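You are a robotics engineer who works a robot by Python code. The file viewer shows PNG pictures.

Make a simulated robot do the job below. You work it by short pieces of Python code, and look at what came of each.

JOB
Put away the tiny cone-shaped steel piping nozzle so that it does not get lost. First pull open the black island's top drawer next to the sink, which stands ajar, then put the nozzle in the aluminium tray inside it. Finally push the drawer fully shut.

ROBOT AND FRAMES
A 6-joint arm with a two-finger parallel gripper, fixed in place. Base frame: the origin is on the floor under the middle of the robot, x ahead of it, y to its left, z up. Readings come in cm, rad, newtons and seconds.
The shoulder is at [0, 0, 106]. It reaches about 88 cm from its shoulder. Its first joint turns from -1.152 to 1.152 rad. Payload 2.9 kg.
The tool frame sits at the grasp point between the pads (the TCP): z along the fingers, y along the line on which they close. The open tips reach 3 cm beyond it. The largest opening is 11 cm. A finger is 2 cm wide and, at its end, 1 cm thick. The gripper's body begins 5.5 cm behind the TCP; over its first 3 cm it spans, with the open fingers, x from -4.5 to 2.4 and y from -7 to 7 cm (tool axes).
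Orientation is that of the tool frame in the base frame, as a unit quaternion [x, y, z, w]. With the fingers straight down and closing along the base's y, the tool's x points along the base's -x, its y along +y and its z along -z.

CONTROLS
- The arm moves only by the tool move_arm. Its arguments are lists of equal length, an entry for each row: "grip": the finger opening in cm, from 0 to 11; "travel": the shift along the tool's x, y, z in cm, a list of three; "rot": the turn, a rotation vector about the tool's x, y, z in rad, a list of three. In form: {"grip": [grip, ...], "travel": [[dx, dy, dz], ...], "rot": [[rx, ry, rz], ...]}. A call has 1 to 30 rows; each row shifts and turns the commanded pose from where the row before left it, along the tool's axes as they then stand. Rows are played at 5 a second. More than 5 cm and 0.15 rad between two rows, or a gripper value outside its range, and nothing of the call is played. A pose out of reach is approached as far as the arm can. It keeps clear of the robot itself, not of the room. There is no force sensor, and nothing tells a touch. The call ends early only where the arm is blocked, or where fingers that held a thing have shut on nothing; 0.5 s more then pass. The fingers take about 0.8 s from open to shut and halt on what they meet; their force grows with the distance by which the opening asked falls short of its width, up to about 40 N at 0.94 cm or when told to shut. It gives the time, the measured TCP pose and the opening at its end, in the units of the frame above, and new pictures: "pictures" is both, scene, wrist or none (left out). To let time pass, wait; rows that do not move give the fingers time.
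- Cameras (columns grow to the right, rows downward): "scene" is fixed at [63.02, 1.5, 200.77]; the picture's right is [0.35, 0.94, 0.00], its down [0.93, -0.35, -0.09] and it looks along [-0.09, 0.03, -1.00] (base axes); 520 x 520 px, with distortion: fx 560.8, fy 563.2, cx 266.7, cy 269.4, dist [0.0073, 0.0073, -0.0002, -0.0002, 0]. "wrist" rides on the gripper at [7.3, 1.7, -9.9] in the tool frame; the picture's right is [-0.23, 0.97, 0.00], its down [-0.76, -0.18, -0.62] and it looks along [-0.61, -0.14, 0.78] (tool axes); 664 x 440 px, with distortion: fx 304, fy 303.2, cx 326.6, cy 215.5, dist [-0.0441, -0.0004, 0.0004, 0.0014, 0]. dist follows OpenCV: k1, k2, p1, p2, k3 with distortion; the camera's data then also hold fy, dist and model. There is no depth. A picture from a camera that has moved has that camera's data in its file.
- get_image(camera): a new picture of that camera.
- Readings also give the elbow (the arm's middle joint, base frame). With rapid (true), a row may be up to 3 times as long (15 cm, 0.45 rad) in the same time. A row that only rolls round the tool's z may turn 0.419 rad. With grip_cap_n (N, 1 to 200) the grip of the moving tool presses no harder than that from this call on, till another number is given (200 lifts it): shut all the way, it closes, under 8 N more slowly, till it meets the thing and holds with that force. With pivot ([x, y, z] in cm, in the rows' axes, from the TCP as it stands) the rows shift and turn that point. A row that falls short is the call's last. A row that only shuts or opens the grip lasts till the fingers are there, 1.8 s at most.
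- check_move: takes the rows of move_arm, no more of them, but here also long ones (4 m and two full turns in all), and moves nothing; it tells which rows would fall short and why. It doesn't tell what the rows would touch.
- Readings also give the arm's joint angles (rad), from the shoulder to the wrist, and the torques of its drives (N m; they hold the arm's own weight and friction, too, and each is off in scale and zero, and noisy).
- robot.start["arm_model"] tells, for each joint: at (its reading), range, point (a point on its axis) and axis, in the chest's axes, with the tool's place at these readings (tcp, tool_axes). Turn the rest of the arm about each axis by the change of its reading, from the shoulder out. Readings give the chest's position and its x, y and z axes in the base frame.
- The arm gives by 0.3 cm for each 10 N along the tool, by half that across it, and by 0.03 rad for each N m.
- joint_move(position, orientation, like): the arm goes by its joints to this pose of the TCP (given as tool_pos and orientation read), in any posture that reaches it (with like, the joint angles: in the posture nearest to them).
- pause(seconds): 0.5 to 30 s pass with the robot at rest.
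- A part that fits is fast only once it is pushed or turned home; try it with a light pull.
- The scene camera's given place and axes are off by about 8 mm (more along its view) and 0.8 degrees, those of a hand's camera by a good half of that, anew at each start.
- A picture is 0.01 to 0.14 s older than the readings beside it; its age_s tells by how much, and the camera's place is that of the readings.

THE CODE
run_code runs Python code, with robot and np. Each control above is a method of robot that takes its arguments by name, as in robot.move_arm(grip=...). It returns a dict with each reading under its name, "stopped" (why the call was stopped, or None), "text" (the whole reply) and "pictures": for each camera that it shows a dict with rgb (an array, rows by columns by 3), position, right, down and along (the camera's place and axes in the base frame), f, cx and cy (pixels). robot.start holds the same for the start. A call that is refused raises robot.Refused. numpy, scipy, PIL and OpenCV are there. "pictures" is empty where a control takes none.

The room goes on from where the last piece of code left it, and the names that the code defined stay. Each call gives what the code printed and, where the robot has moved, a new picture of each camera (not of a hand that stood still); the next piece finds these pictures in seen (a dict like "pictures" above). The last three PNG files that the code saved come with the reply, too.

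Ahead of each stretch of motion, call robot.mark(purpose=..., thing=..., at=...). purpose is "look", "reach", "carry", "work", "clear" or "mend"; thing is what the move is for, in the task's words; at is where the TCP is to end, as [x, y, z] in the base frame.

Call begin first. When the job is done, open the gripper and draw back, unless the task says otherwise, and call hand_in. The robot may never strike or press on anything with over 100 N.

Request:
begin()

```text
The code runs in /workdir/runs/start0.
time: 0.0
tool_pos: [38.99, -24.1, 119.88]
orientation: [0.0, 1.0, 0.0, 0.001]
gripper_width: 10.99
joint angles: [0.553, 0.325, 0.0, 1.332, 0.0, 1.487, -0.553]
joint torques: [0.79, -9.73, -0.74, -5.61, 0.07, 0.06, 0.22]
elbow: [12.35, -7.64, 139.84]
chest position: [0.03, 0.05, 106.02]
chest axes: [[1.0, 0.0, 0.0], [0.0, 1.0, 0.0], [0.0, 0.0, 1.0]]
at 0 s; pictures: scene, wrist
```

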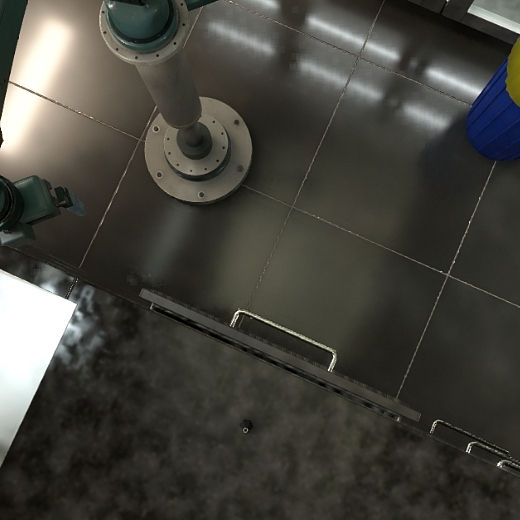

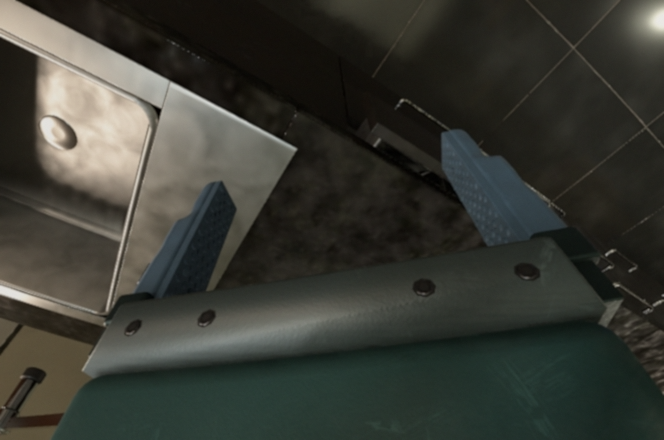

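```python
import cv2, json
from PIL import Image
S=robot.start
for k,v in S.items():
    if k!='pictures': print(k, v)
for c,p in S['pictures'].items():
    print(c,{k:(v if k!='rgb' else v.shape) for k,v in p.items()})
def zoom(p,x0,y0,x1,y1,s,name,gamma=0.6):
    a=p['rgb'][y0:y1,x0:x1].astype(np.float32)/255
    a=(a**gamma*255).astype(np.uint8)
    a=cv2.resize(a,None,fx=s,fy=s,interpolation=cv2.INTER_CUBIC)
    Image.fromarray(a).save(name)
sc=S['pictures']['scene']; wr=S['pictures']['wrist']
zoom(sc,0,0,520,520,2,'a.png')
zoom(sc,200,280,360,450,6,'b.png')
zoom(wr,300,40,664,340,3,'c.png')
```

```text
stopped None
text time: 0.0
tool_pos: [38.99, -24.1, 119.88]
orientation: [0.0, 1.0, 0.0, 0.001]
gripper_width: 10.99
joint angles: [0.553, 0.325, 0.0, 1.332, 0.0, 1.487, -0.553]
joint torques: [0.79, -9.73, -0.74, -5.61, 0.07, 0.06, 0.22]
elbow: [12.35, -7.64, 139.84]
chest position: [0.03, 0.05, 106.02]
chest axes: [[1.0, 0.0, 0.0], [0.0, 1.0, 0.0], [0.0, 0.0, 1.0]]
time 0.0
tool_pos [38.99, -24.1, 119.88]
orientation [0.0, 1.0, 0.0, 0.001]
gripper_width 10.99
joint angles [0.553, 0.325, 0.0, 1.332, 0.0, 1.487, -0.553]
joint torques [0.79, -9.73, -0.74, -5.61, 0.07, 0.06, 0.22]
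elbow [12.35, -7.64, 139.84]
chest position [0.03, 0.05, 106.02]
chest axes [[1.0, 0.0, 0.0], [0.0, 1.0, 0.0], [0.0, 0.0, 1.0]]
arm_model {'at': [0.5524, 0.32411, 0.0, 1.33134, 0.0, 1.48632, -0.5524], 'range': [[-1.11701, 1.11701], [-1.46608, 2.05949], [0.0, 0.0], [0.03491, 2.56563], [-1.46608, 1.46608], [-2.00713, 2.00713], [-3.00197, 3.00197]], 'point': [[0.0, 0.0, -11.9], [0.0, 0.0, 0.0], [2.99, -1.84, 10.44], [12.3, -7.58, 33.88], [33.9, -20.9, 34.65], [39.04, -24.07, 34.14], [39.04, -24.07, 27.54]], 'axis': [[0.0, 0.0, -1.0], [0.5247, 0.8513, 0.0], [0.0, 0.0, 0.0], [0.5247, 0.8513, 0.0], [-0.0719, 0.0443, -0.9964], [0.5247, 0.8513, 0.0], [0.0, 0.0, -1.0]], 'slides': [False, False, False, False, False, False, False], 'tcp': [39.04, -24.07, 14.04], 'tool_axes': [[-1.0, -0.0001, 0.0], [-0.0001, 1.0, 0.0], [0.0, 0.0, -1.0]]}
scene {'position': array([ 63.02,   1.5 , 200.77]), 'right': array([0.35  , 0.9367, 0.    ]), 'down': array([ 0.9328, -0.3486, -0.0911]), 'along': array([-0.0854,  0.0319, -0.9958]), 'f': 560.8, 'cx': 266.7, 'cy': 269.4, 'fy': 563.2, 'dist': array([ 0.0073,  0.0073, -0.0002, -0.0002,  0.    ]), 'model': 'radial', 'age_s': 0.026, 'rgb': (520, 520, 3)}
wrist {'position': array([ 31.79, -22.3 , 129.92]), 'right': array([ 0.2279,  0.9737, -0.0013]), 'down': array([ 0.7616, -0.1774,  0.6232]), 'along': array([ 0.6066, -0.143 , -0.7821]), 'f': 304.0, 'cx': 326.6, 'cy': 215.5, 'fy': 303.2, 'dist': array([-0.0441, -0.0004,  0.0004,  0.0014,  0.    ]), 'model': 'radial', 'age_s': 0.016, 'rgb': (440, 664, 3)}
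at 0 s; pictures: a.png, b.png, c.png
```

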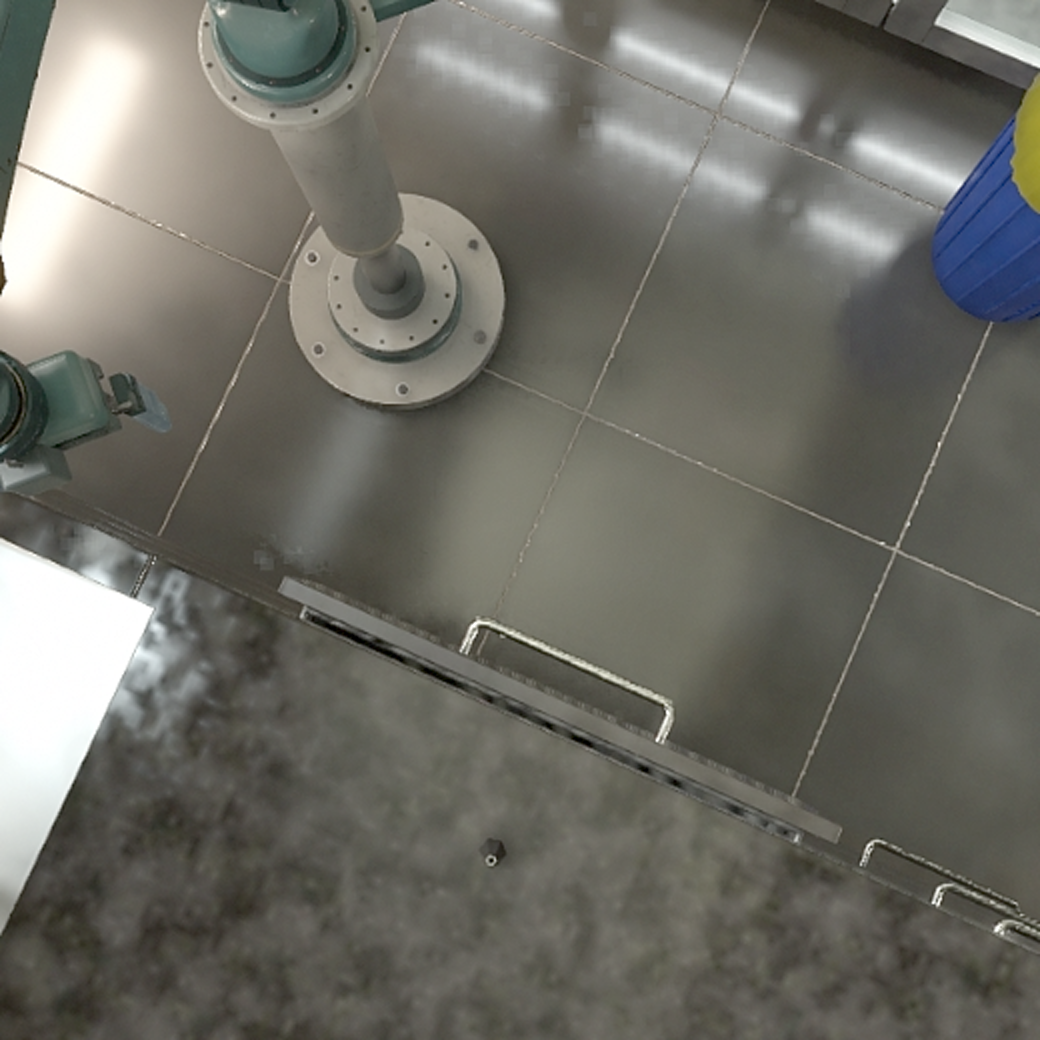

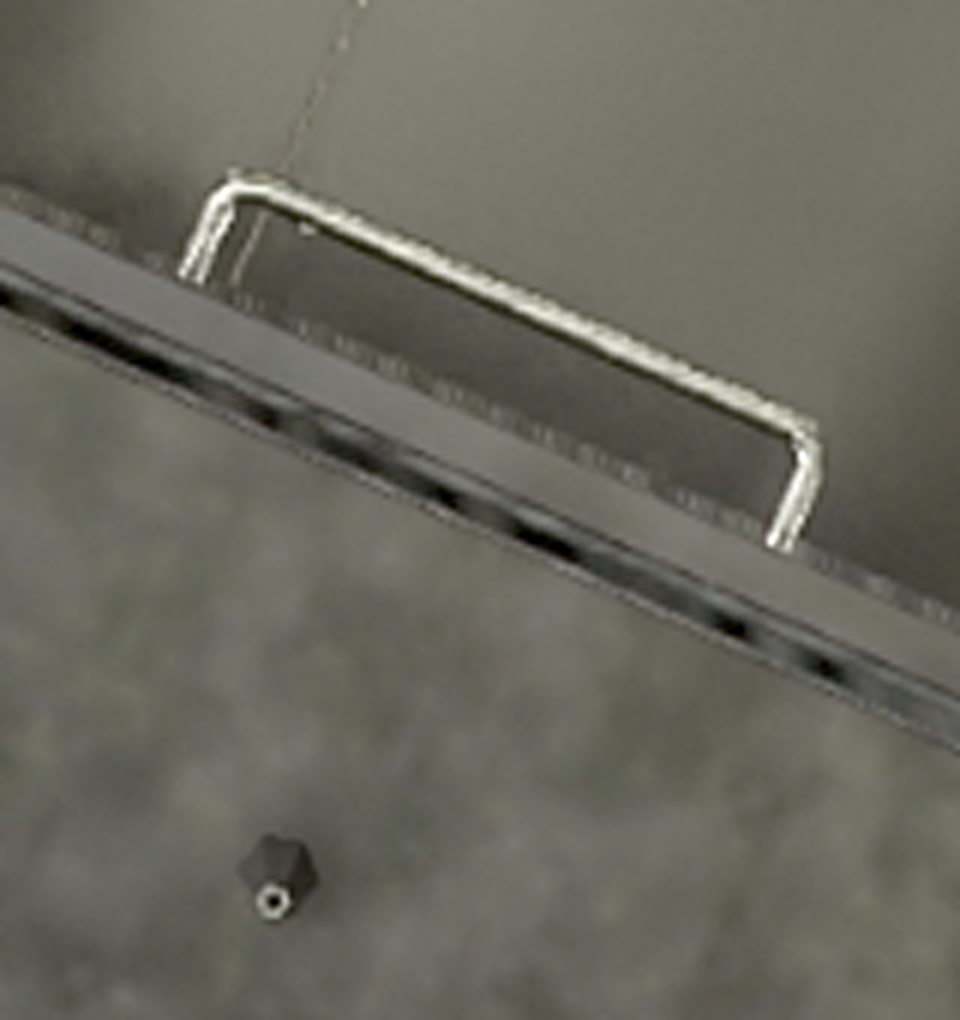

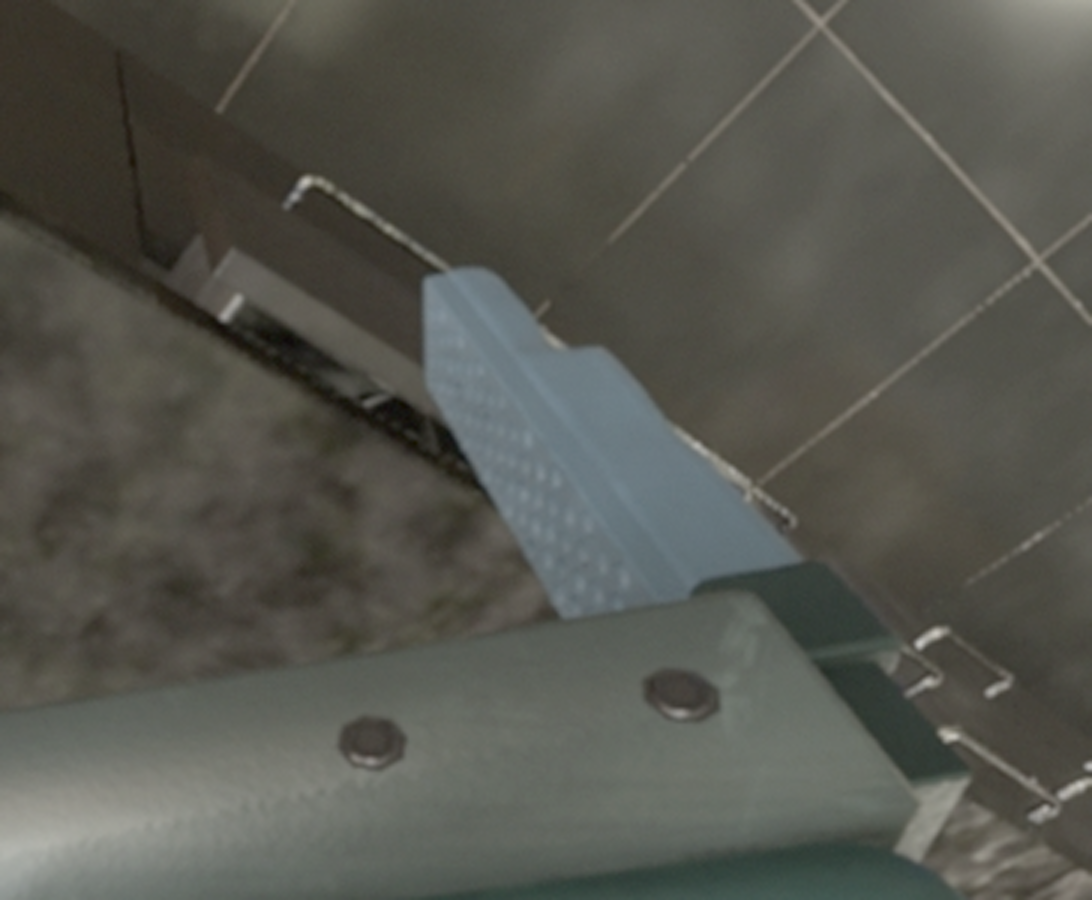

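```python
from scipy.spatial.transform import Rotation as R
def K(p): return np.array([[p['f'],0,p['cx']],[0,p['fy'],p['cy']],[0,0,1.]])
def Rc(p): return np.stack([p['right'],p['down'],p['along']],1)
def ray(p,u,v):
    n=cv2.undistortPoints(np.array([[[u,v]]],float),K(p),np.array(p['dist'],float))[0,0]
    d=Rc(p)@np.array([n[0],n[1],1.]); return np.array(p['position'],float),d/np.linalg.norm(d)
def onz(p,u,v,z):
    o,d=ray(p,u,v); return o+d*(z-o[2])/d[2]
def tri(*obs):
    A=np.zeros((3,3));b=np.zeros(3);rs=[]
    for p,u,v in obs:
        o,d=ray(p,u,v);M=np.eye(3)-np.outer(d,d);A+=M;b+=M@o;rs.append((o,M))
    X=np.linalg.solve(A,b); return X,[round(float(np.linalg.norm(M@(X-o))),2) for o,M in rs]
def proj(p,X):
    X=np.atleast_2d(np.array(X,float));c=(X-np.array(p['position']))@Rc(p)
    return cv2.projectPoints(c,np.zeros(3),np.zeros(3),K(p),np.array(p['dist'],float))[0][:,0]
np.set_printoptions(precision=2,suppress=True)
print('sink corner',tri((sc,77,304),(wr,297,149)))
print('front top outer corner',tri((sc,142,288),(wr,377.3,122.5)))
print('front top inner corner',tri((sc,139,295),(wr,371,132)))
print('box corner',tri((sc,152,303.5),(wr,379,139)))
print('handle R corner',tri((sc,335,352),(wr,565,213)))
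for z in (80,85,88,90,92):
    print(z,[onz(sc,*q,z)[:2] for q in [(239,311),(335,352),(231.5,326),(330,371),(142,288),(421,414),(246,425)]])
print('base',onz(sc,198,150,2))
zoom(sc,120,270,260,350,7,'a.png')
zoom(sc,380,380,520,490,7,'b.png')
zoom(wr,0,0,664,440,2,'c.png',0.5)
```

```text
sink corner (array([ 47.57, -30.24,  95.39]), [0.45, 0.45])
front top outer corner (array([ 48.4 , -19.26,  90.42]), [0.01, 0.01])
front top inner corner (array([ 49.5 , -20.26,  90.51]), [0.03, 0.03])
box corner (array([ 51.8, -19. ,  88.2]), [0.2, 0.2])
handle R corner (array([73.59, 12.06, 87.79]), [0.08, 0.08])
80 [array([58.95, -3.33]), array([74.27, 12.85]), array([61.38, -5.94]), array([77.62, 10.42]), array([ 47.01, -21.21]), array([92.66, 25.2 ]), array([ 81.86, -10.2 ])]
85 [array([59.12, -3.13]), array([73.81, 12.38]), array([61.45, -5.63]), array([77.01, 10.05]), array([ 47.68, -20.27]), array([91.43, 24.22]), array([81.08, -9.72])]
88 [array([59.22, -3.01]), array([73.53, 12.1 ]), array([61.49, -5.45]), array([76.65,  9.83]), array([ 48.07, -19.7 ]), array([90.69, 23.63]), array([80.61, -9.43])]
90 [array([59.29, -2.93]), array([73.34, 11.91]), array([61.52, -5.32]), array([76.41,  9.68]), array([ 48.34, -19.33]), array([90.2 , 23.23]), array([80.3 , -9.23])]
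92 [array([59.35, -2.85]), array([73.15, 11.72]), array([61.55, -5.2 ]), array([76.17,  9.53]), array([ 48.6 , -18.95]), array([89.71, 22.84]), array([79.99, -9.04])]
base [-3.31 -0.31  2.  ]
at 0 s; pictures: a.png, b.png, c.png
```

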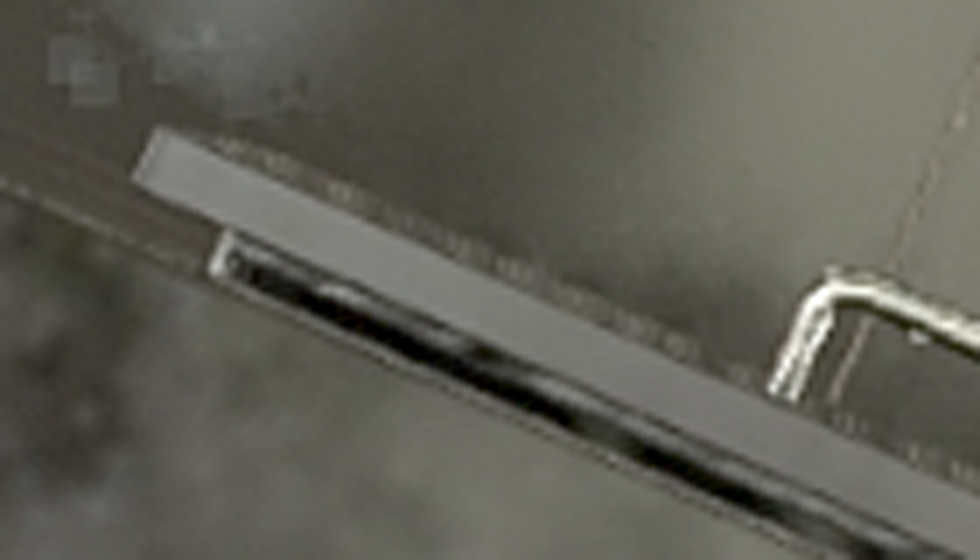

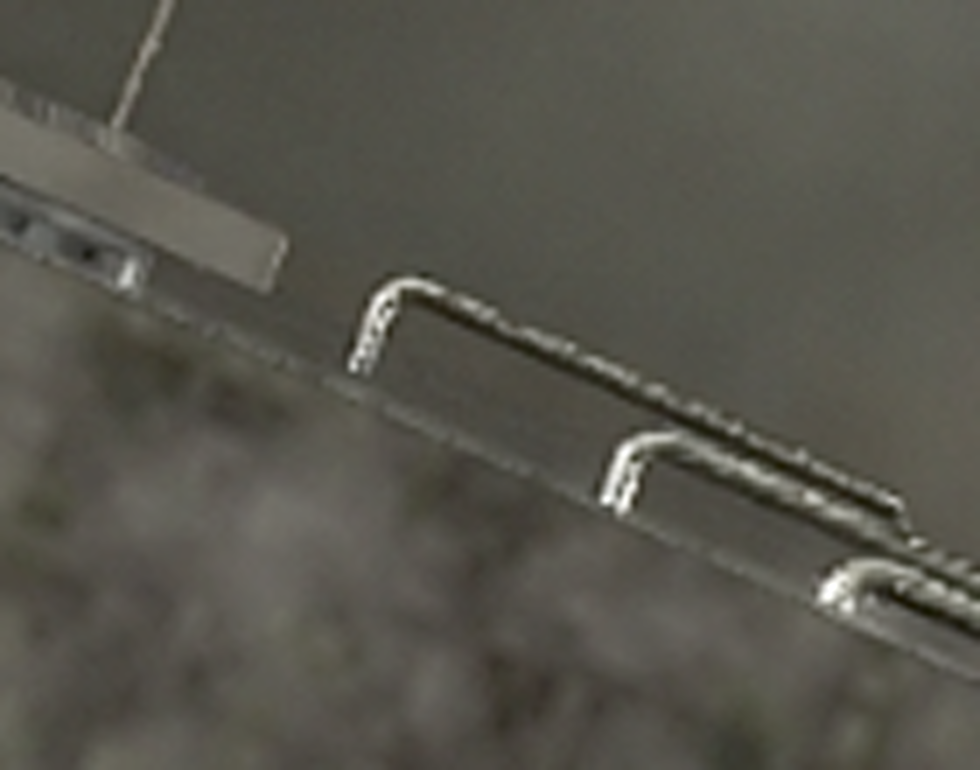

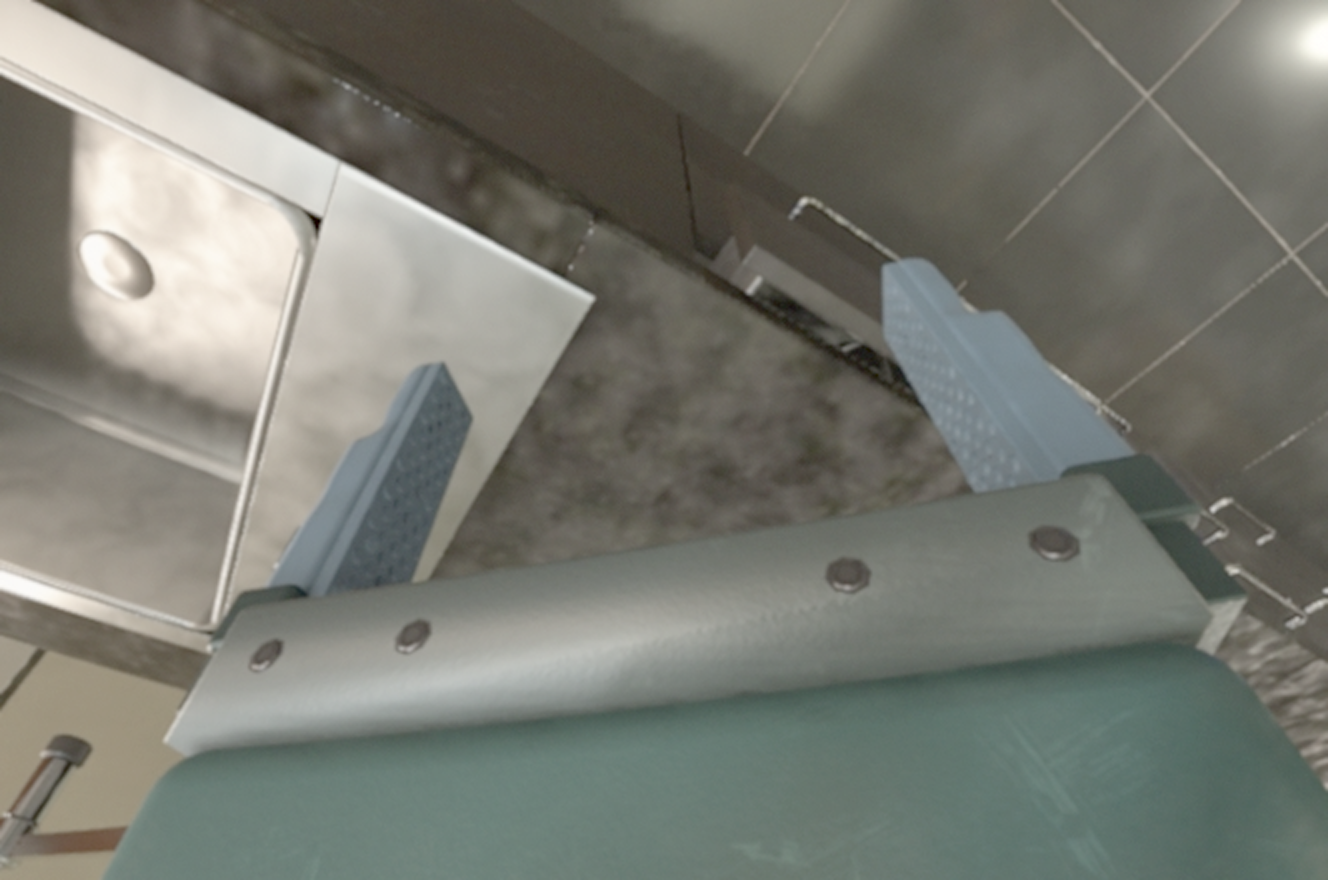

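```python
from scipy.optimize import least_squares
AM=S['arm_model']; at=np.array(AM['at']); PT=np.array(AM['point'])+[0,0,106]; AX=np.array(AM['axis']); RG=np.array(AM['range'])
T0=np.array(AM['tcp'])+[0,0,106]; R0=np.array(AM['tool_axes']).T
IDX=[0,1,3,4,5,6]
def fk(q,full=False):
    Rm=np.eye(3);t=np.zeros(3);pts=[]
    for i in range(7):
        pts.append(Rm@PT[i]+t)
        if i==2: continue
        Ri=R.from_rotvec(AX[i]/np.linalg.norm(AX[i])*(q[i]-at[i])).as_matrix()
        t=t+Rm@(PT[i]-Ri@PT[i]);Rm=Rm@Ri
    if full: return Rm@T0+t,Rm@R0,np.array(pts)
    return Rm@T0+t,Rm@R0
def ik(P,Rm,q0):
    def f(x):
        q=np.zeros(7);q[IDX]=x;p,r=fk(q)
        return np.r_[p-P,20*R.from_matrix(r@Rm.T).as_rotvec()]
    x0=np.clip(np.array(q0)[IDX],RG[IDX,0]+1e-3,RG[IDX,1]-1e-3)
    s=least_squares(f,x0,bounds=(RG[IDX,0],RG[IDX,1]))
    q=np.zeros(7);q[IDX]=s.x;return q,np.linalg.norm(s.fun)
def ori(yaw,pitch,roll=0):
    # fingers point along azimuth yaw, pitch below horizontal; roll 0: closing axis horizontal, camera below/behind
    yaw,pitch,roll=np.radians([yaw,pitch,roll])
    z=np.array([np.cos(yaw)*np.cos(pitch),np.sin(yaw)*np.cos(pitch),-np.sin(pitch)])
    y=np.array([-np.sin(yaw),np.cos(yaw),0]);x=np.cross(y,z)
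    return np.stack([x,y,z],1)@R.from_rotvec([0,0,roll]).as_matrix()
q0=np.array(S['joint angles'])
n=np.array([-0.713,0.701,0]);H=np.array([67,4.6,85])
for pitch in (0,20,30,45,60):
  for roll in (90,-90):
    Rm=ori(-44.5,pitch,roll)
    print(pitch,roll,'cam side',Rm[:,0])
    for d in (-5,0,10,20,30,38):
        q,e=ik(H+n*d,Rm,[-0.4,0.8,0,1.3,0.5,0.5,np.radians(roll)]);print('   ',d,q,round(e,2))
for pitch in (30,40,45,50):
  for roll in (0,170,-170):
    q,e=ik(np.array([79.5,-9,98]),ori(-6,pitch,roll),[0.1,1,0,0.6,0,0.5,np.radians(roll)]);print(pitch,roll,q,round(e,2))
```

```text
0 90 cam side [ 0.7   0.71 -0.  ]
    -5 [-0.36  1.6   0.    0.75  1.25 -0.3   2.3 ] 0.0
    0 [-0.45  1.55  0.    0.92  1.35 -0.27  2.44] 0.0
    10 [-0.63  1.47  0.    1.17  1.47 -0.14  2.63] 0.48
    20 [-0.82  1.39  0.    1.36  1.47  0.02  2.75] 2.29
    30 [-1.02  1.34  0.    1.44  1.47  0.19  2.82] 3.66
    38 [-1.12  1.34  0.    1.4   1.47  0.3   2.78] 5.48
0 -90 cam side [-0.7  -0.71 -0.  ]
    -5 [-0.36  1.6   0.    0.75  1.25 -0.3  -0.84] 0.0
    0 [-0.45  1.55  0.    0.92  1.35 -0.27 -0.7 ] 0.0
    10 [-0.63  1.47  0.    1.17  1.47 -0.14 -0.51] 0.48
    20 [-0.82  1.39  0.    1.36  1.47  0.02 -0.39] 2.29
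    30 [-1.02  1.34  0.    1.44  1.47  0.19 -0.33] 3.66
    38 [-1.12  1.34  0.    1.4   1.47  0.3  -0.36] 5.48
20 90 cam side [ 0.7   0.71 -0.  ]
    -5 [-0.33  1.38  0.    0.99  1.   -0.06  2.26] 0.0
    0 [-0.42  1.33  0.    1.14  1.06 -0.06  2.39] 0.0
    10 [-0.6   1.27  0.    1.35  1.17  0.01  2.58] 0.0
    20 [-0.8   1.25  0.    1.44  1.26  0.15  2.71] 0.0
    30 [-1.    1.26  0.    1.43  1.33  0.33  2.76] 0.0
    38 [-1.12  1.28  0.    1.33  1.39  0.47  2.71] 1.55
20 -90 cam side [-0.7  -0.71 -0.  ]
    -5 [-0.33  1.38  0.    0.99  1.   -0.06 -0.88] 0.0
    0 [-0.42  1.33  0.    1.14  1.06 -0.06 -0.76] 0.0
    10 [-0.6   1.27  0.    1.35  1.17  0.01 -0.56] 0.0
    20 [-0.8   1.25  0.    1.44  1.26  0.15 -0.43] 0.0
    30 [-1.    1.26  0.    1.43  1.33  0.33 -0.38] 0.0
    38 [-1.12  1.28  0.    1.33  1.39  0.47 -0.43] 1.55
30 90 cam side [ 0.7   0.71 -0.  ]
    -5 [-0.3   1.31  0.    1.02  0.87  0.09  2.22] 0.0
    0 [-0.38  1.25  0.    1.18  0.92  0.07  2.34] 0.0
    10 [-0.56  1.18  0.    1.39  1.01  0.1   2.54] 0.0
    20 [-0.76  1.15  0.    1.5   1.09  0.21  2.69] 0.0
    30 [-0.96  1.15  0.    1.51  1.15  0.37  2.79] 0.0
    38 [-1.12  1.18  0.    1.44  1.22  0.51  2.8 ] 0.03
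30 -90 cam side [-0.7  -0.71 -0.  ]
    -5 [-0.3   1.31  0.    1.02  0.87  0.09 -0.92] 0.0
    0 [-0.38  1.25  0.    1.18  0.92  0.07 -0.81] 0.0
    10 [-0.56  1.18  0.    1.39  1.01  0.1  -0.6 ] 0.0
    20 [-0.76  1.15  0.    1.5   1.09  0.21 -0.45] 0.0
    30 [-0.96  1.15  0.    1.51  1.15  0.37 -0.35] 0.0
    38 [-1.12  1.18  0.    1.44  1.22  0.51 -0.34] 0.03
45 90 cam side [ 0.7   0.71 -0.  ]
    -5 [-0.24  1.25  0.    0.97  0.7   0.35  2.15] 0.0
    0 [-0.32  1.17  0.    1.16  0.72  0.29  2.26] 0.0
    10 [-0.49  1.08  0.    1.41  0.77  0.27  2.47] 0.0
    20 [-0.68  1.03  0.    1.55  0.83  0.31  2.65] 0.0
    30 [-0.88  1.02  0.    1.59  0.88  0.42  2.8 ] 0.0
    38 [-1.04  1.03  0.    1.56  0.93  0.54  2.88] 0.0
45 -90 cam side [-0.7  -0.71 -0.  ]
    -5 [-0.24  1.25  0.    0.97  0.7   0.35 -0.99] 0.0
    0 [-0.32  1.17  0.    1.16  0.72  0.29 -0.88] 0.0
    10 [-0.49  1.08  0.    1.41  0.77  0.27 -0.67] 0.0
    20 [-0.68  1.03  0.    1.55  0.83  0.31 -0.49] 0.0
    30 [-0.88  1.02  0.    1.59  0.88  0.42 -0.34] 0.0
    38 [-1.04  1.03  0.    1.56  0.93  0.54 -0.26] 0.0
60 90 cam side [ 0.7   0.71 -0.  ]
    -5 [-0.18  1.26  0.    0.82  0.55  0.67  2.1 ] 0.0
    0 [-0.24  1.15  0.    1.06  0.53  0.57  2.22] 0.0
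    10 [-0.4   1.02  0.    1.36  0.54  0.47  2.42] 0.0
    20 [-0.58  0.95  0.    1.54  0.57  0.45  2.62] 0.0
    30 [-0.77  0.92  0.    1.63  0.6   0.5   2.8 ] 0.0
    38 [-0.93  0.92  0.    1.63  0.63  0.57  2.93] 0.0
60 -90 cam side [-0.7  -0.71 -0.  ]
    -5 [-0.18  1.26  0.    0.82  0.55  0.67 -1.05] 0.0
    0 [-0.24  1.15  0.    1.06  0.53  0.57 -0.92] 0.0
    10 [-0.4   1.02  0.    1.36  0.54  0.47 -0.72] 0.0
    20 [-0.58  0.95  0.    1.54  0.57  0.45 -0.52] 0.0
    30 [-0.77  0.92  0.    1.63  0.6   0.5  -0.34] 0.0
    38 [-0.93  0.92  0.    1.63  0.63  0.57 -0.21] 0.0
30 0 [ 0.12  1.08  0.    0.99 -0.01  0.02 -0.01] 0.0
30 170 [ 0.12  1.08  0.    0.99 -0.01  0.02  2.96] 0.0
30 -170 [ 0.12  1.08  0.    0.99 -0.01  0.02 -2.97] 0.0
40 0 [ 0.12  1.12  0.    0.81 -0.01  0.33 -0.  ] 0.0
40 170 [ 0.12  1.12  0.    0.81 -0.01  0.33  2.96] 0.0
40 -170 [ 0.12  1.12  0.    0.81 -0.01  0.33 -2.97] 0.0
45 0 [ 0.12  1.17  0.    0.68 -0.01  0.51 -0.  ] 0.0
45 170 [ 0.12  1.17  0.    0.68 -0.01  0.51  2.96] 0.0
45 -170 [ 0.12  1.17  0.    0.68 -0.01  0.51 -2.97] 0.0
50 0 [ 0.12  1.24  0.    0.47 -0.01  0.73 -0.  ] 0.0
50 170 [ 0.12  1.24  0.    0.47 -0.01  0.73  2.97] 0.0
50 -170 [ 0.12  1.24  0.    0.47 -0.01  0.73 -2.97] 0.0
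at 0 s; pictures: none, as the robot has not moved
```

```python
from scipy.spatial.transform import Slerp, RotationSpline
from scipy.interpolate import PchipInterpolator, CubicSpline
last=S
def pose(r=None):
    r=r or last; return np.array(r['tool_pos'],float),R.from_quat(r['orientation']).as_matrix()
def plan(wps,v=3.5,w=0.11,start=None,g0=None,ease=True):
    # wps: list of (pos,R,grip); smooth curve through them
    P0,Rm0=start or pose(); g0=GRIP if g0 is None else g0
    Ps=np.array([P0]+[np.array(a[0],float) for a in wps]);Rs=R.from_matrix([Rm0]+[a[1] for a in wps]);Gs=[g0]+[a[2] for a in wps]
    dt=[max(np.linalg.norm(Ps[i+1]-Ps[i])/v,(Rs[i].inv()*Rs[i+1]).magnitude()/w,1e-3) for i in range(len(wps))]
    ts=np.r_[0,np.cumsum(dt)];T=ts[-1]
    fp=PchipInterpolator(ts,Ps);fr=Slerp(ts,Rs)
    N=int(np.ceil(T+(2 if ease else 0)))
    wt=np.ones(N)
    if ease and N>=4: wt[[0,-1]]=0.3;wt[[1,-2]]=0.7
    s=np.clip(np.cumsum(wt)/wt.sum()*T,0,T)
    poses=[(fp(x),fr(x).as_matrix(),float(np.interp(x,ts,Gs))) for x in s]
    return torows(poses,(P0,Rm0)),poses
def torows(poses,start):
    p,r=start;rows={'grip':[],'travel':[],'rot':[]}
    for P,Rm,g in poses:
        rows['travel'].append([float(x) for x in r.T@(P-p)]);rows['rot'].append([float(x) for x in R.from_matrix(r.T@Rm).as_rotvec()]);rows['grip'].append(round(g,2));p,r=P,Rm
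    return rows
def info(rows,poses,step=3):
    print('rows',len(poses),'max',max(np.linalg.norm(t) for t in rows['travel']).round(2),max(np.linalg.norm(t) for t in rows['rot']).round(3))
    q=np.array(last['joint angles'])
    for i,(P,Rm,g) in enumerate(poses):
        q,e=ik(P,Rm,q)
        if i%step==0 or i==len(poses)-1 or e>0.05: print(i,P,q,round(e,2),round(g,1))
def go(rows,**kw):
    global last,GRIP
    last=robot.move_arm(**rows,**kw);GRIP=rows['grip'][-1];print(last['text']);return last
GRIP=11
RH=ori(-44.5,45,-90)
Ppre=H-14*RH[:,2]
rows,poses=plan([(Ppre,RH,6)],v=3.5,w=0.12);info(rows,poses)
print(robot.check_move(**rows)['text'])
P0_,R0_=pose(S)
CP=R0_.T@(wr['position']-P0_);CR=R0_.T@Rc(wr)
def camat(P,Rm):
    c=dict(wr);c['position']=P+Rm@CP;M=Rm@CR;c['right'],c['down'],c['along']=M.T;return c
print(proj(camat(Ppre,RH),[[59.1,-3.1,85],[73.8,12.4,85],[79.6,-8.8,95],Ppre]))
```

```text
rows 16 max 3.45 0.079
0 [ 39.44 -23.34 119.34] [ 0.52  0.31  0.    1.37  0.07  1.44 -0.61] 0.0 10.9
3 [ 43.48 -16.46 114.53] [ 0.27  0.29  0.    1.57  0.31  1.15 -0.72] 0.0 9.9
6 [ 47.97  -8.83 109.17] [ 0.01  0.36  0.    1.68  0.45  0.86 -0.71] 0.0 8.9
9 [ 52.46  -1.19 103.82] [-0.21  0.51  0.    1.68  0.58  0.63 -0.71] 0.0 7.8
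12 [56.95  6.45 98.47] [-0.39  0.73  0.    1.56  0.72  0.47 -0.74] 0.0 6.7
15 [59.94 11.54 94.9 ] [-0.49  0.89  0.    1.42  0.82  0.39 -0.8 ] 0.0 6.0
every row is in reach
[[285.01 -87.17]
 [354.66 204.28]
 [134.86 120.31]
 [324.2  204.47]]
at 0 s; pictures: scene, wrist
```

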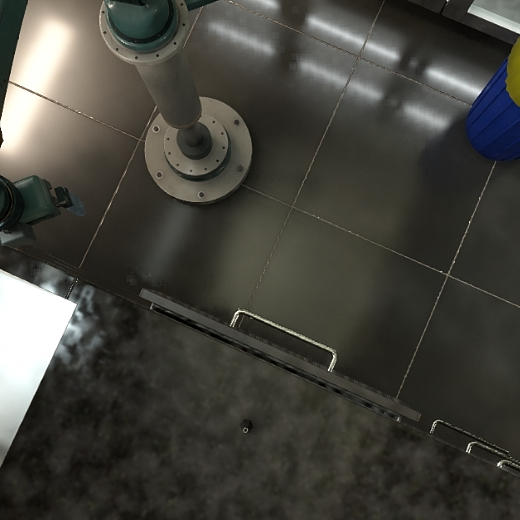

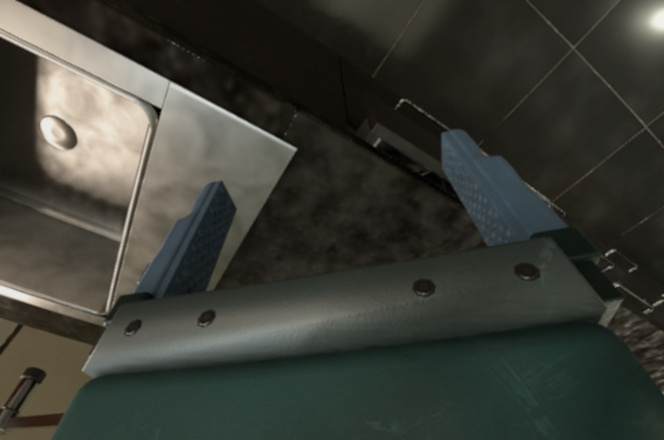

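```python
robot.mark(purpose='reach',thing="top drawer's handle",at=[float(x) for x in H])
r1=go(rows,pictures='both');w1=r1['pictures']['wrist'];s1=r1['pictures']['scene']
zoom(w1,0,0,664,440,2,'a.png',0.55)
zoom(s1,130,130,430,450,3,'b.png')
```

```text
time: 3.6
tool_pos: [59.93, 11.57, 94.9]
orientation: [-0.357, 0.852, -0.352, 0.149]
gripper_width: 6.11
joint angles: [-0.489, 0.89, 0.0, 1.417, 0.815, 0.391, -0.805]
joint torques: [0.2, -14.7, -0.56, -4.37, 0.84, -0.58, 0.23]
elbow: [26.5, 13.86, 126.54]
joints allow a turn about the tool's z of: [3.665, -2.094]
chest position: [0.03, 0.05, 106.02]
chest axes: [[1.0, 0.0, 0.0], [0.0, 1.0, 0.0], [0.0, 0.0, 1.0]]
at 4 s; pictures: scene, wrist, a.png, b.png
```

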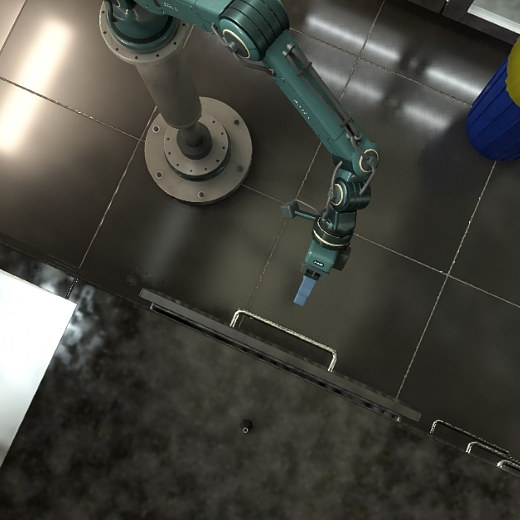

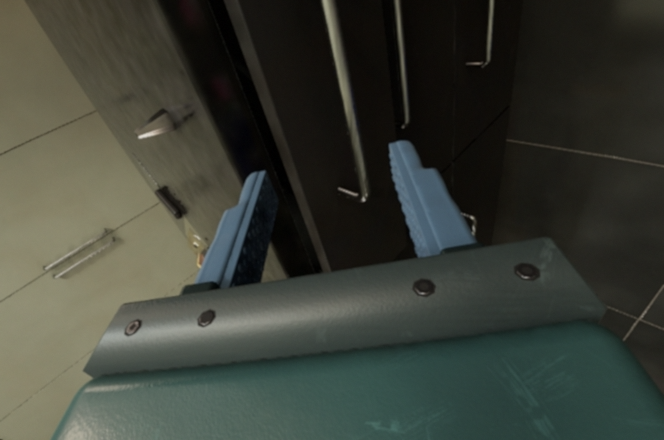

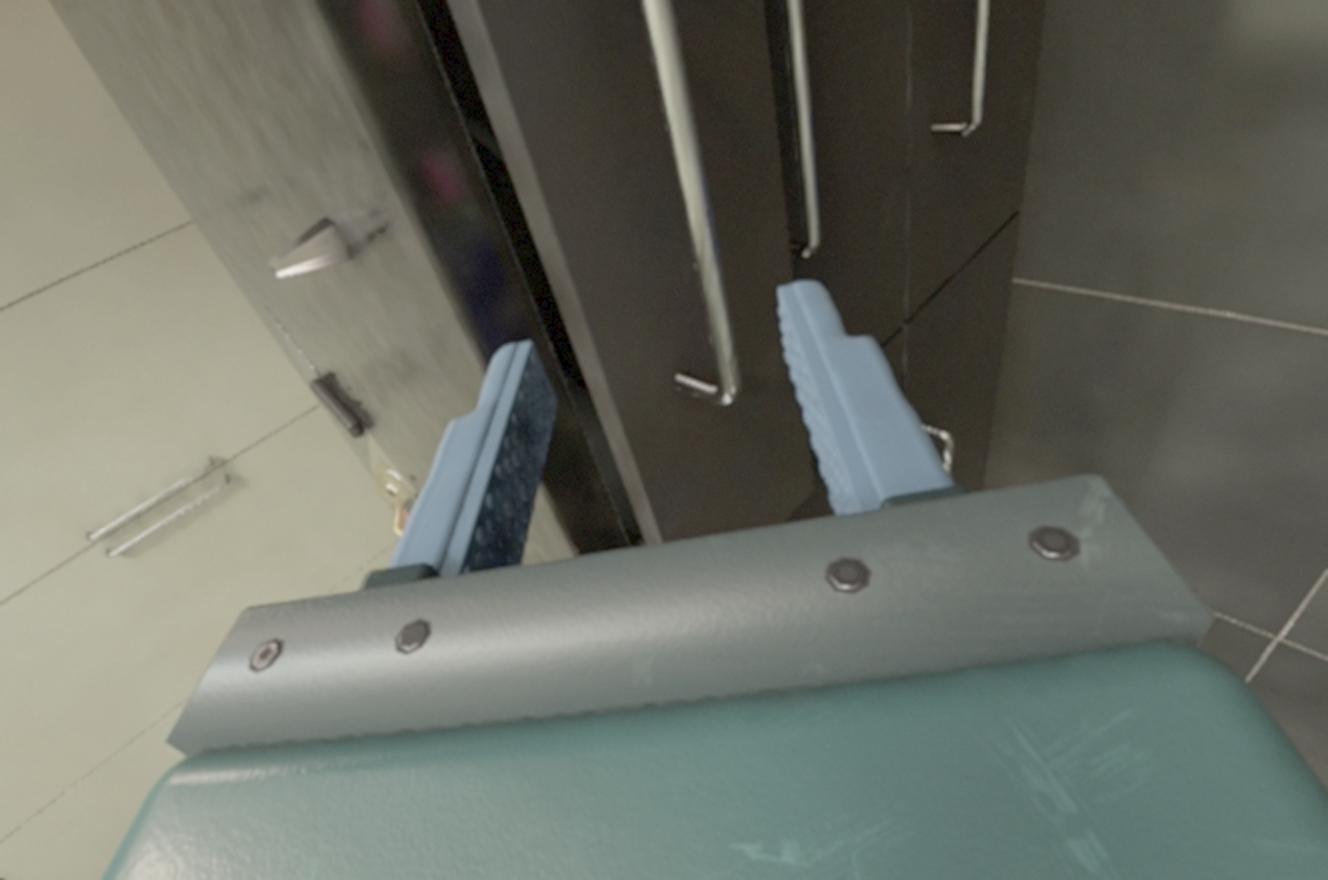

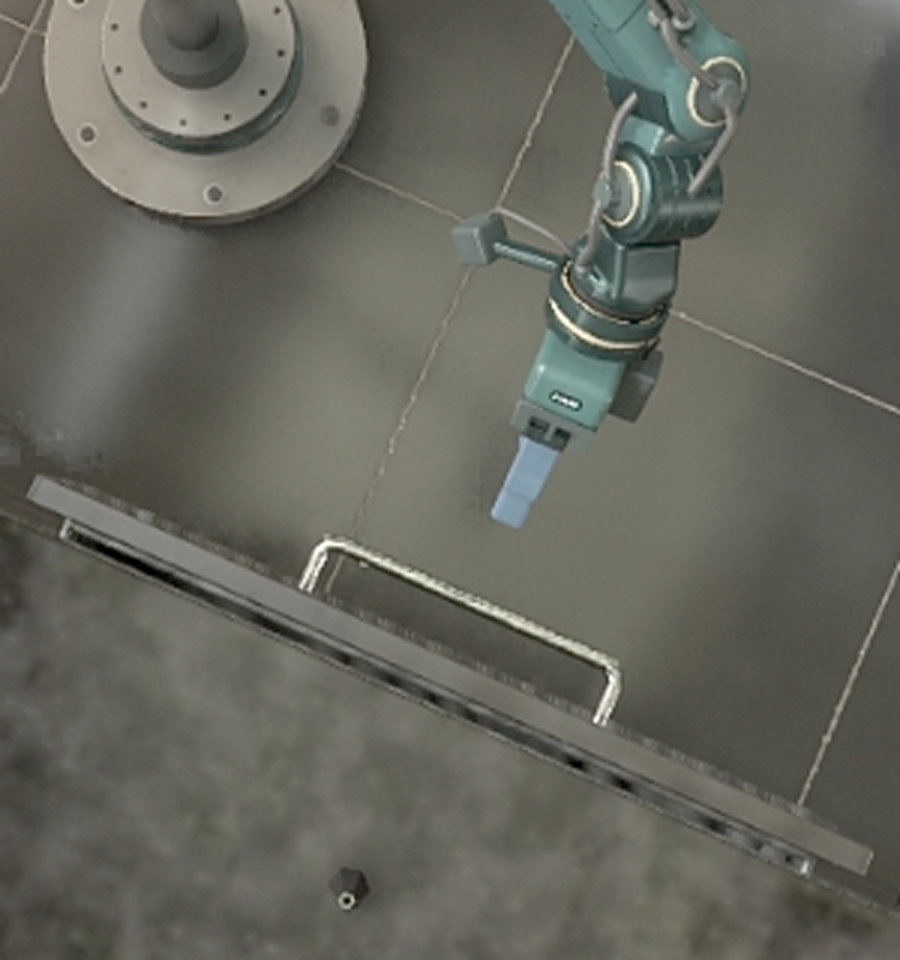

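```python
P1,R1=pose(r1)
def tw(r,p): 
    P,Rm=pose(r);return P+np.array(p,float)@Rm.T
def zoomm(p,x0,y0,x1,y1,s,name,pts=None,gamma=0.6):
    a=p['rgb'][y0:y1,x0:x1].astype(np.float32)/255
    a=cv2.resize((a**gamma*255).astype(np.uint8),None,fx=s,fy=s,interpolation=cv2.INTER_CUBIC)
    if pts is not None:
        for u,v in proj(p,pts): cv2.circle(a,(int((u-x0+.5)*s),int((v-y0+.5)*s)),3,(255,0,0),-1)
    Image.fromarray(a).save(name)
g=6.11/2
tips=[[x,y,3] for x in(-1,1) for y in(-g-1,-g,g,g+1)]
zoomm(s1,270,190,370,320,8,'a.png',tw(r1,tips+[list(CP)]))
zoomm(w1,220,120,440,260,5,'b.png',tw(r1,tips))
zoomm(w1,120,90,210,150,12,'c.png')
print(proj(s1,[[0,0,0],[0,0,3]]))
print('handle corner',tri((sc,335,352),(w1,365,198)),tri((wr,565,213),(w1,365,198)))
print('nozzle tip',tri((sc,245,429.8),(w1,137.5,134)))
```

```text
[[202.56 159.66]
 [201.61 157.28]]
handle corner (array([73.94, 12.43, 83.49]), [0.1, 0.1]) (array([74.39, 12.81, 84.97]), [1.56, 1.56])
nozzle tip (array([80.48, -8.75, 95.38]), [0.51, 0.51])
at 4 s; pictures: a.png, b.png, c.png
```

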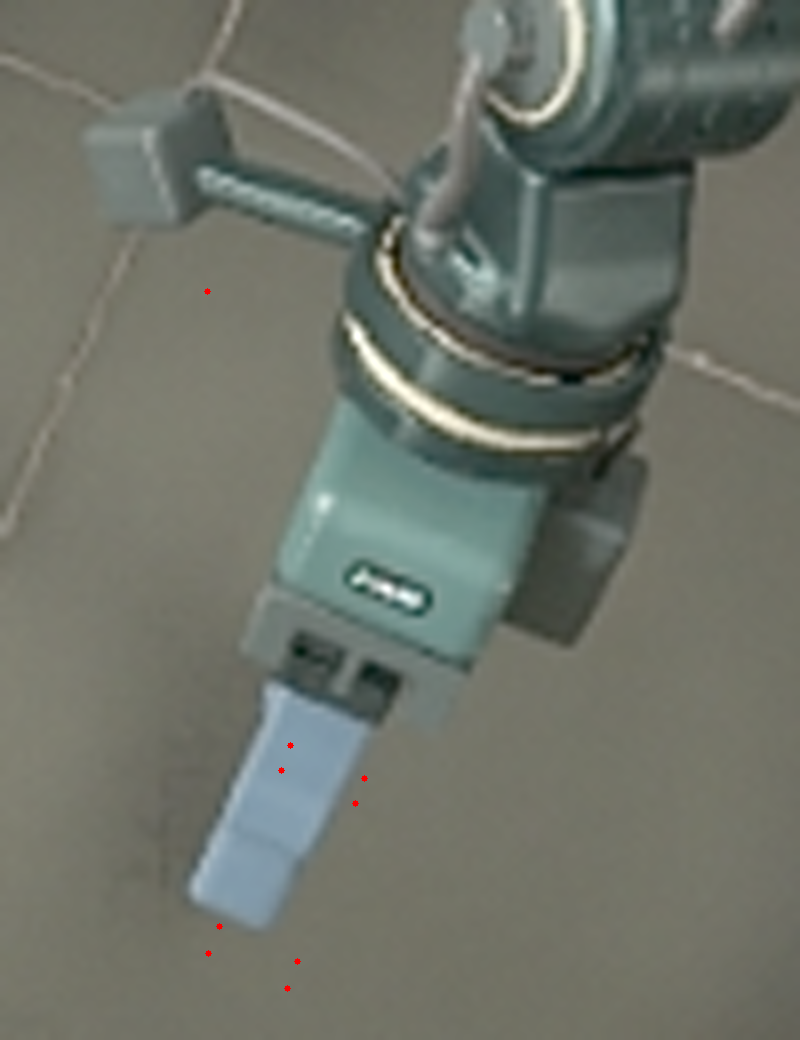

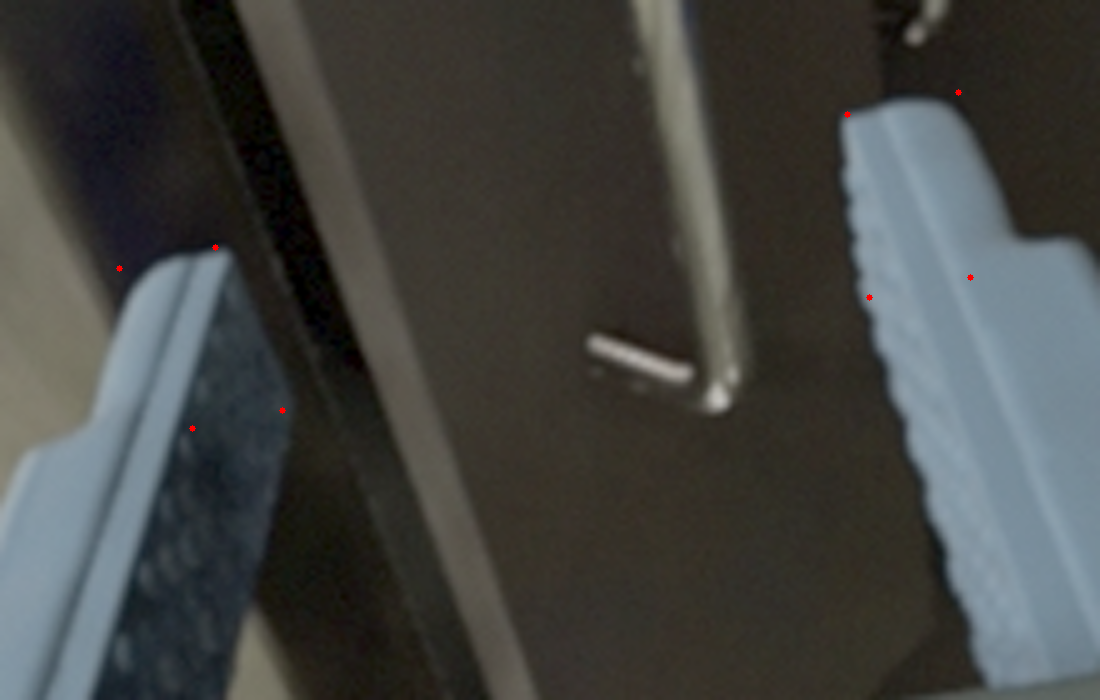

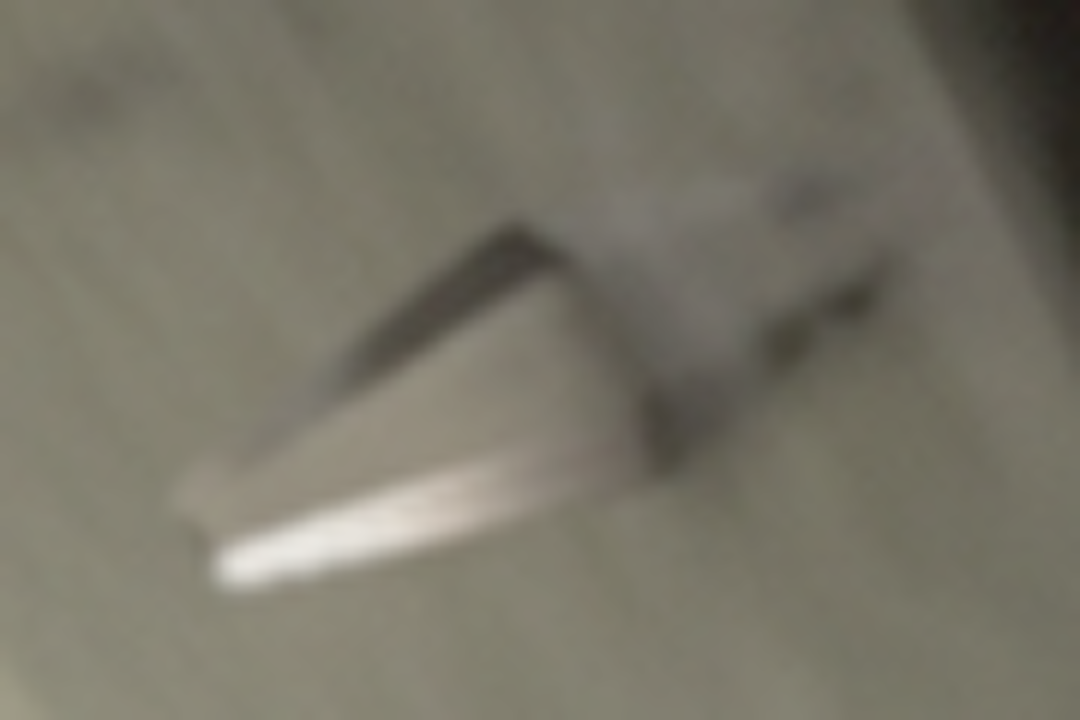

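```python
def adjS(x,p=None):
    c=dict(p or sc);M=R.from_rotvec(x[3:6]).as_matrix()@Rc(sc);c['position']=sc['position']+x[:3];c['right'],c['down'],c['along']=M.T;return c
def adjW(x,p):
    c=dict(p);M=Rc(p);c['position']=p['position']+M@x[6:9];M=M@R.from_rotvec(x[9:12]).as_matrix();c['right'],c['down'],c['along']=M.T;return c
W={'w0':wr,'w1':w1}
def cam(x,k): return adjS(x) if k=='s' else adjW(x,W[k])
print(onz(sc,448,275,0),onz(wr,573,47,0))
known=[('s',[0,0,2.5],(198.4,149.5),1.0),
 ('s',tw(r1,[0,-g-0.7,2.9]),(270+228/8-.5,190+912/8-.5),0.8),
 ('w1',tw(r1,[1,-g,3]),(220+228/5-.5,120+250/5-.5),2),('w1',tw(r1,[-1,-g,3]),(220+293/5-.5,120+400/5-.5),2),
 ('w1',tw(r1,[1,g,3]),(220+843/5-.5,120+118/5-.5),2)]
free={'sink':([47.5,-30,93],[('s',77,304),('w0',297,149)],None),
 'fo':([48.4,-19,90],[('s',142,287.7),('w0',377.3,122.5)],None),
 'fi':([49.4,-20,90],[('s',138.5,295),('w0',371,132)],None),
 'tile':(list(onz(sc,448,275,0)),[('s',448,274.5),('w0',573,47)],0),
 'hc':([74,12,84],[('s',334,352.5),('w1',364.5,198),('w0',564.5,213)],None),
 'hp':([76,10,84],[('s',329.8,370.5),('w1',338,190.5)],None),
 'nt':([80,-9,96],[('s',245,429.7),('w1',136.5,133.7)],None),
 'nb':([80,-9,92],[('s',246,425),('w1',168.5,118.8)],None)}
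def BA():
    names=list(free)
    def f(x):
        r=list(x[:3]/[0.6,0.6,1.0])+list(x[3:6]/0.01)+list(x[6:9]/0.3)+list(x[9:12]/0.006)
        for k,X,uv,s in known: r+=list((proj(cam(x,k),X)[0]-uv)/s)
        for i,nm in enumerate(names):
            X=x[12+3*i:15+3*i]
            for k,u,v in free[nm][1]: r+=list((proj(cam(x,k),X)[0]-(u,v))/(0.7 if k=='s' else 1.0))
            if free[nm][2] is not None: r.append((X[2]-free[nm][2])/0.1)
        return np.array(r)
    s=least_squares(f,np.r_[np.zeros(12),np.concatenate([free[a][0] for a in names])],loss='soft_l1')
    print('cam',s.x[:3],np.degrees(s.x[3:6]),s.x[6:9],np.degrees(s.x[9:12]));print('res',s.fun[12:])
    pts={nm:s.x[12+3*i:15+3*i] for i,nm in enumerate(names)}
    for k,v in pts.items(): print(k,v)
    return s.x[:12],pts
xc,pts=BA()
cs=adjS(xc);cw=adjW(xc,w1)
zh=pts['hc'][2]
A=onz(cs,245,312.7,zh);B=onz(cs,330,349.5,zh);print(A,B,np.degrees(np.arctan2(*(B-A)[1::-1])))
Fa=onz(cs,142,287.7,pts['fo'][2]);Fb=onz(cs,420.7,413.5,pts['fo'][2]);print(Fa,Fb,np.degrees(np.arctan2(*(Fb-Fa)[1::-1])))
zoomm(cw,0,0,664,440,2,'a.png',np.r_[np.linspace(A,B,10),np.linspace(Fa,Fb,20)[5:]])
```

```text
[70.47 68.19  0.  ] [72.15 66.72  0.  ]
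cam [ 0.24  0.58 -2.64] [-0.22 -0.54 -0.08] [-0.02  0.08 -0.18] [ 0.11 -0.19  0.11]
res [  0.56   0.09   0.83  -0.25  -0.22  -0.39  -0.1    0.7    0.74  -0.51
   0.14  -0.08  -0.16   0.08  -0.1    0.11   0.12  -0.09  -0.17   0.17
   0.21  -0.15  -0.53   0.03   1.22   0.4   -0.08   0.38  -0.29  -0.5
   0.69 -13.77 -10.07  -2.32   0.23   0.45   0.82   0.1    0.02  -0.03
  -0.07   0.2    0.04  -0.07  -0.14]
sink [ 48.75 -30.61  92.34]
fo [ 49.57 -19.12  87.46]
fi [ 50.7  -20.22  87.67]
tile [72.37 66.98 -0.01]
hc [75.11 12.29 82.93]
hp [78.11  9.81 82.87]
nt [80.96 -8.74 95.56]
nb [80.88 -8.65 91.83]
[61.21 -1.94 82.93] [74.27 11.68 82.93] 46.196925381439925
[ 49.55 -19.11  87.46] [91.43 23.34 87.46] 45.38859651859743
at 4 s; pictures: a.png
```

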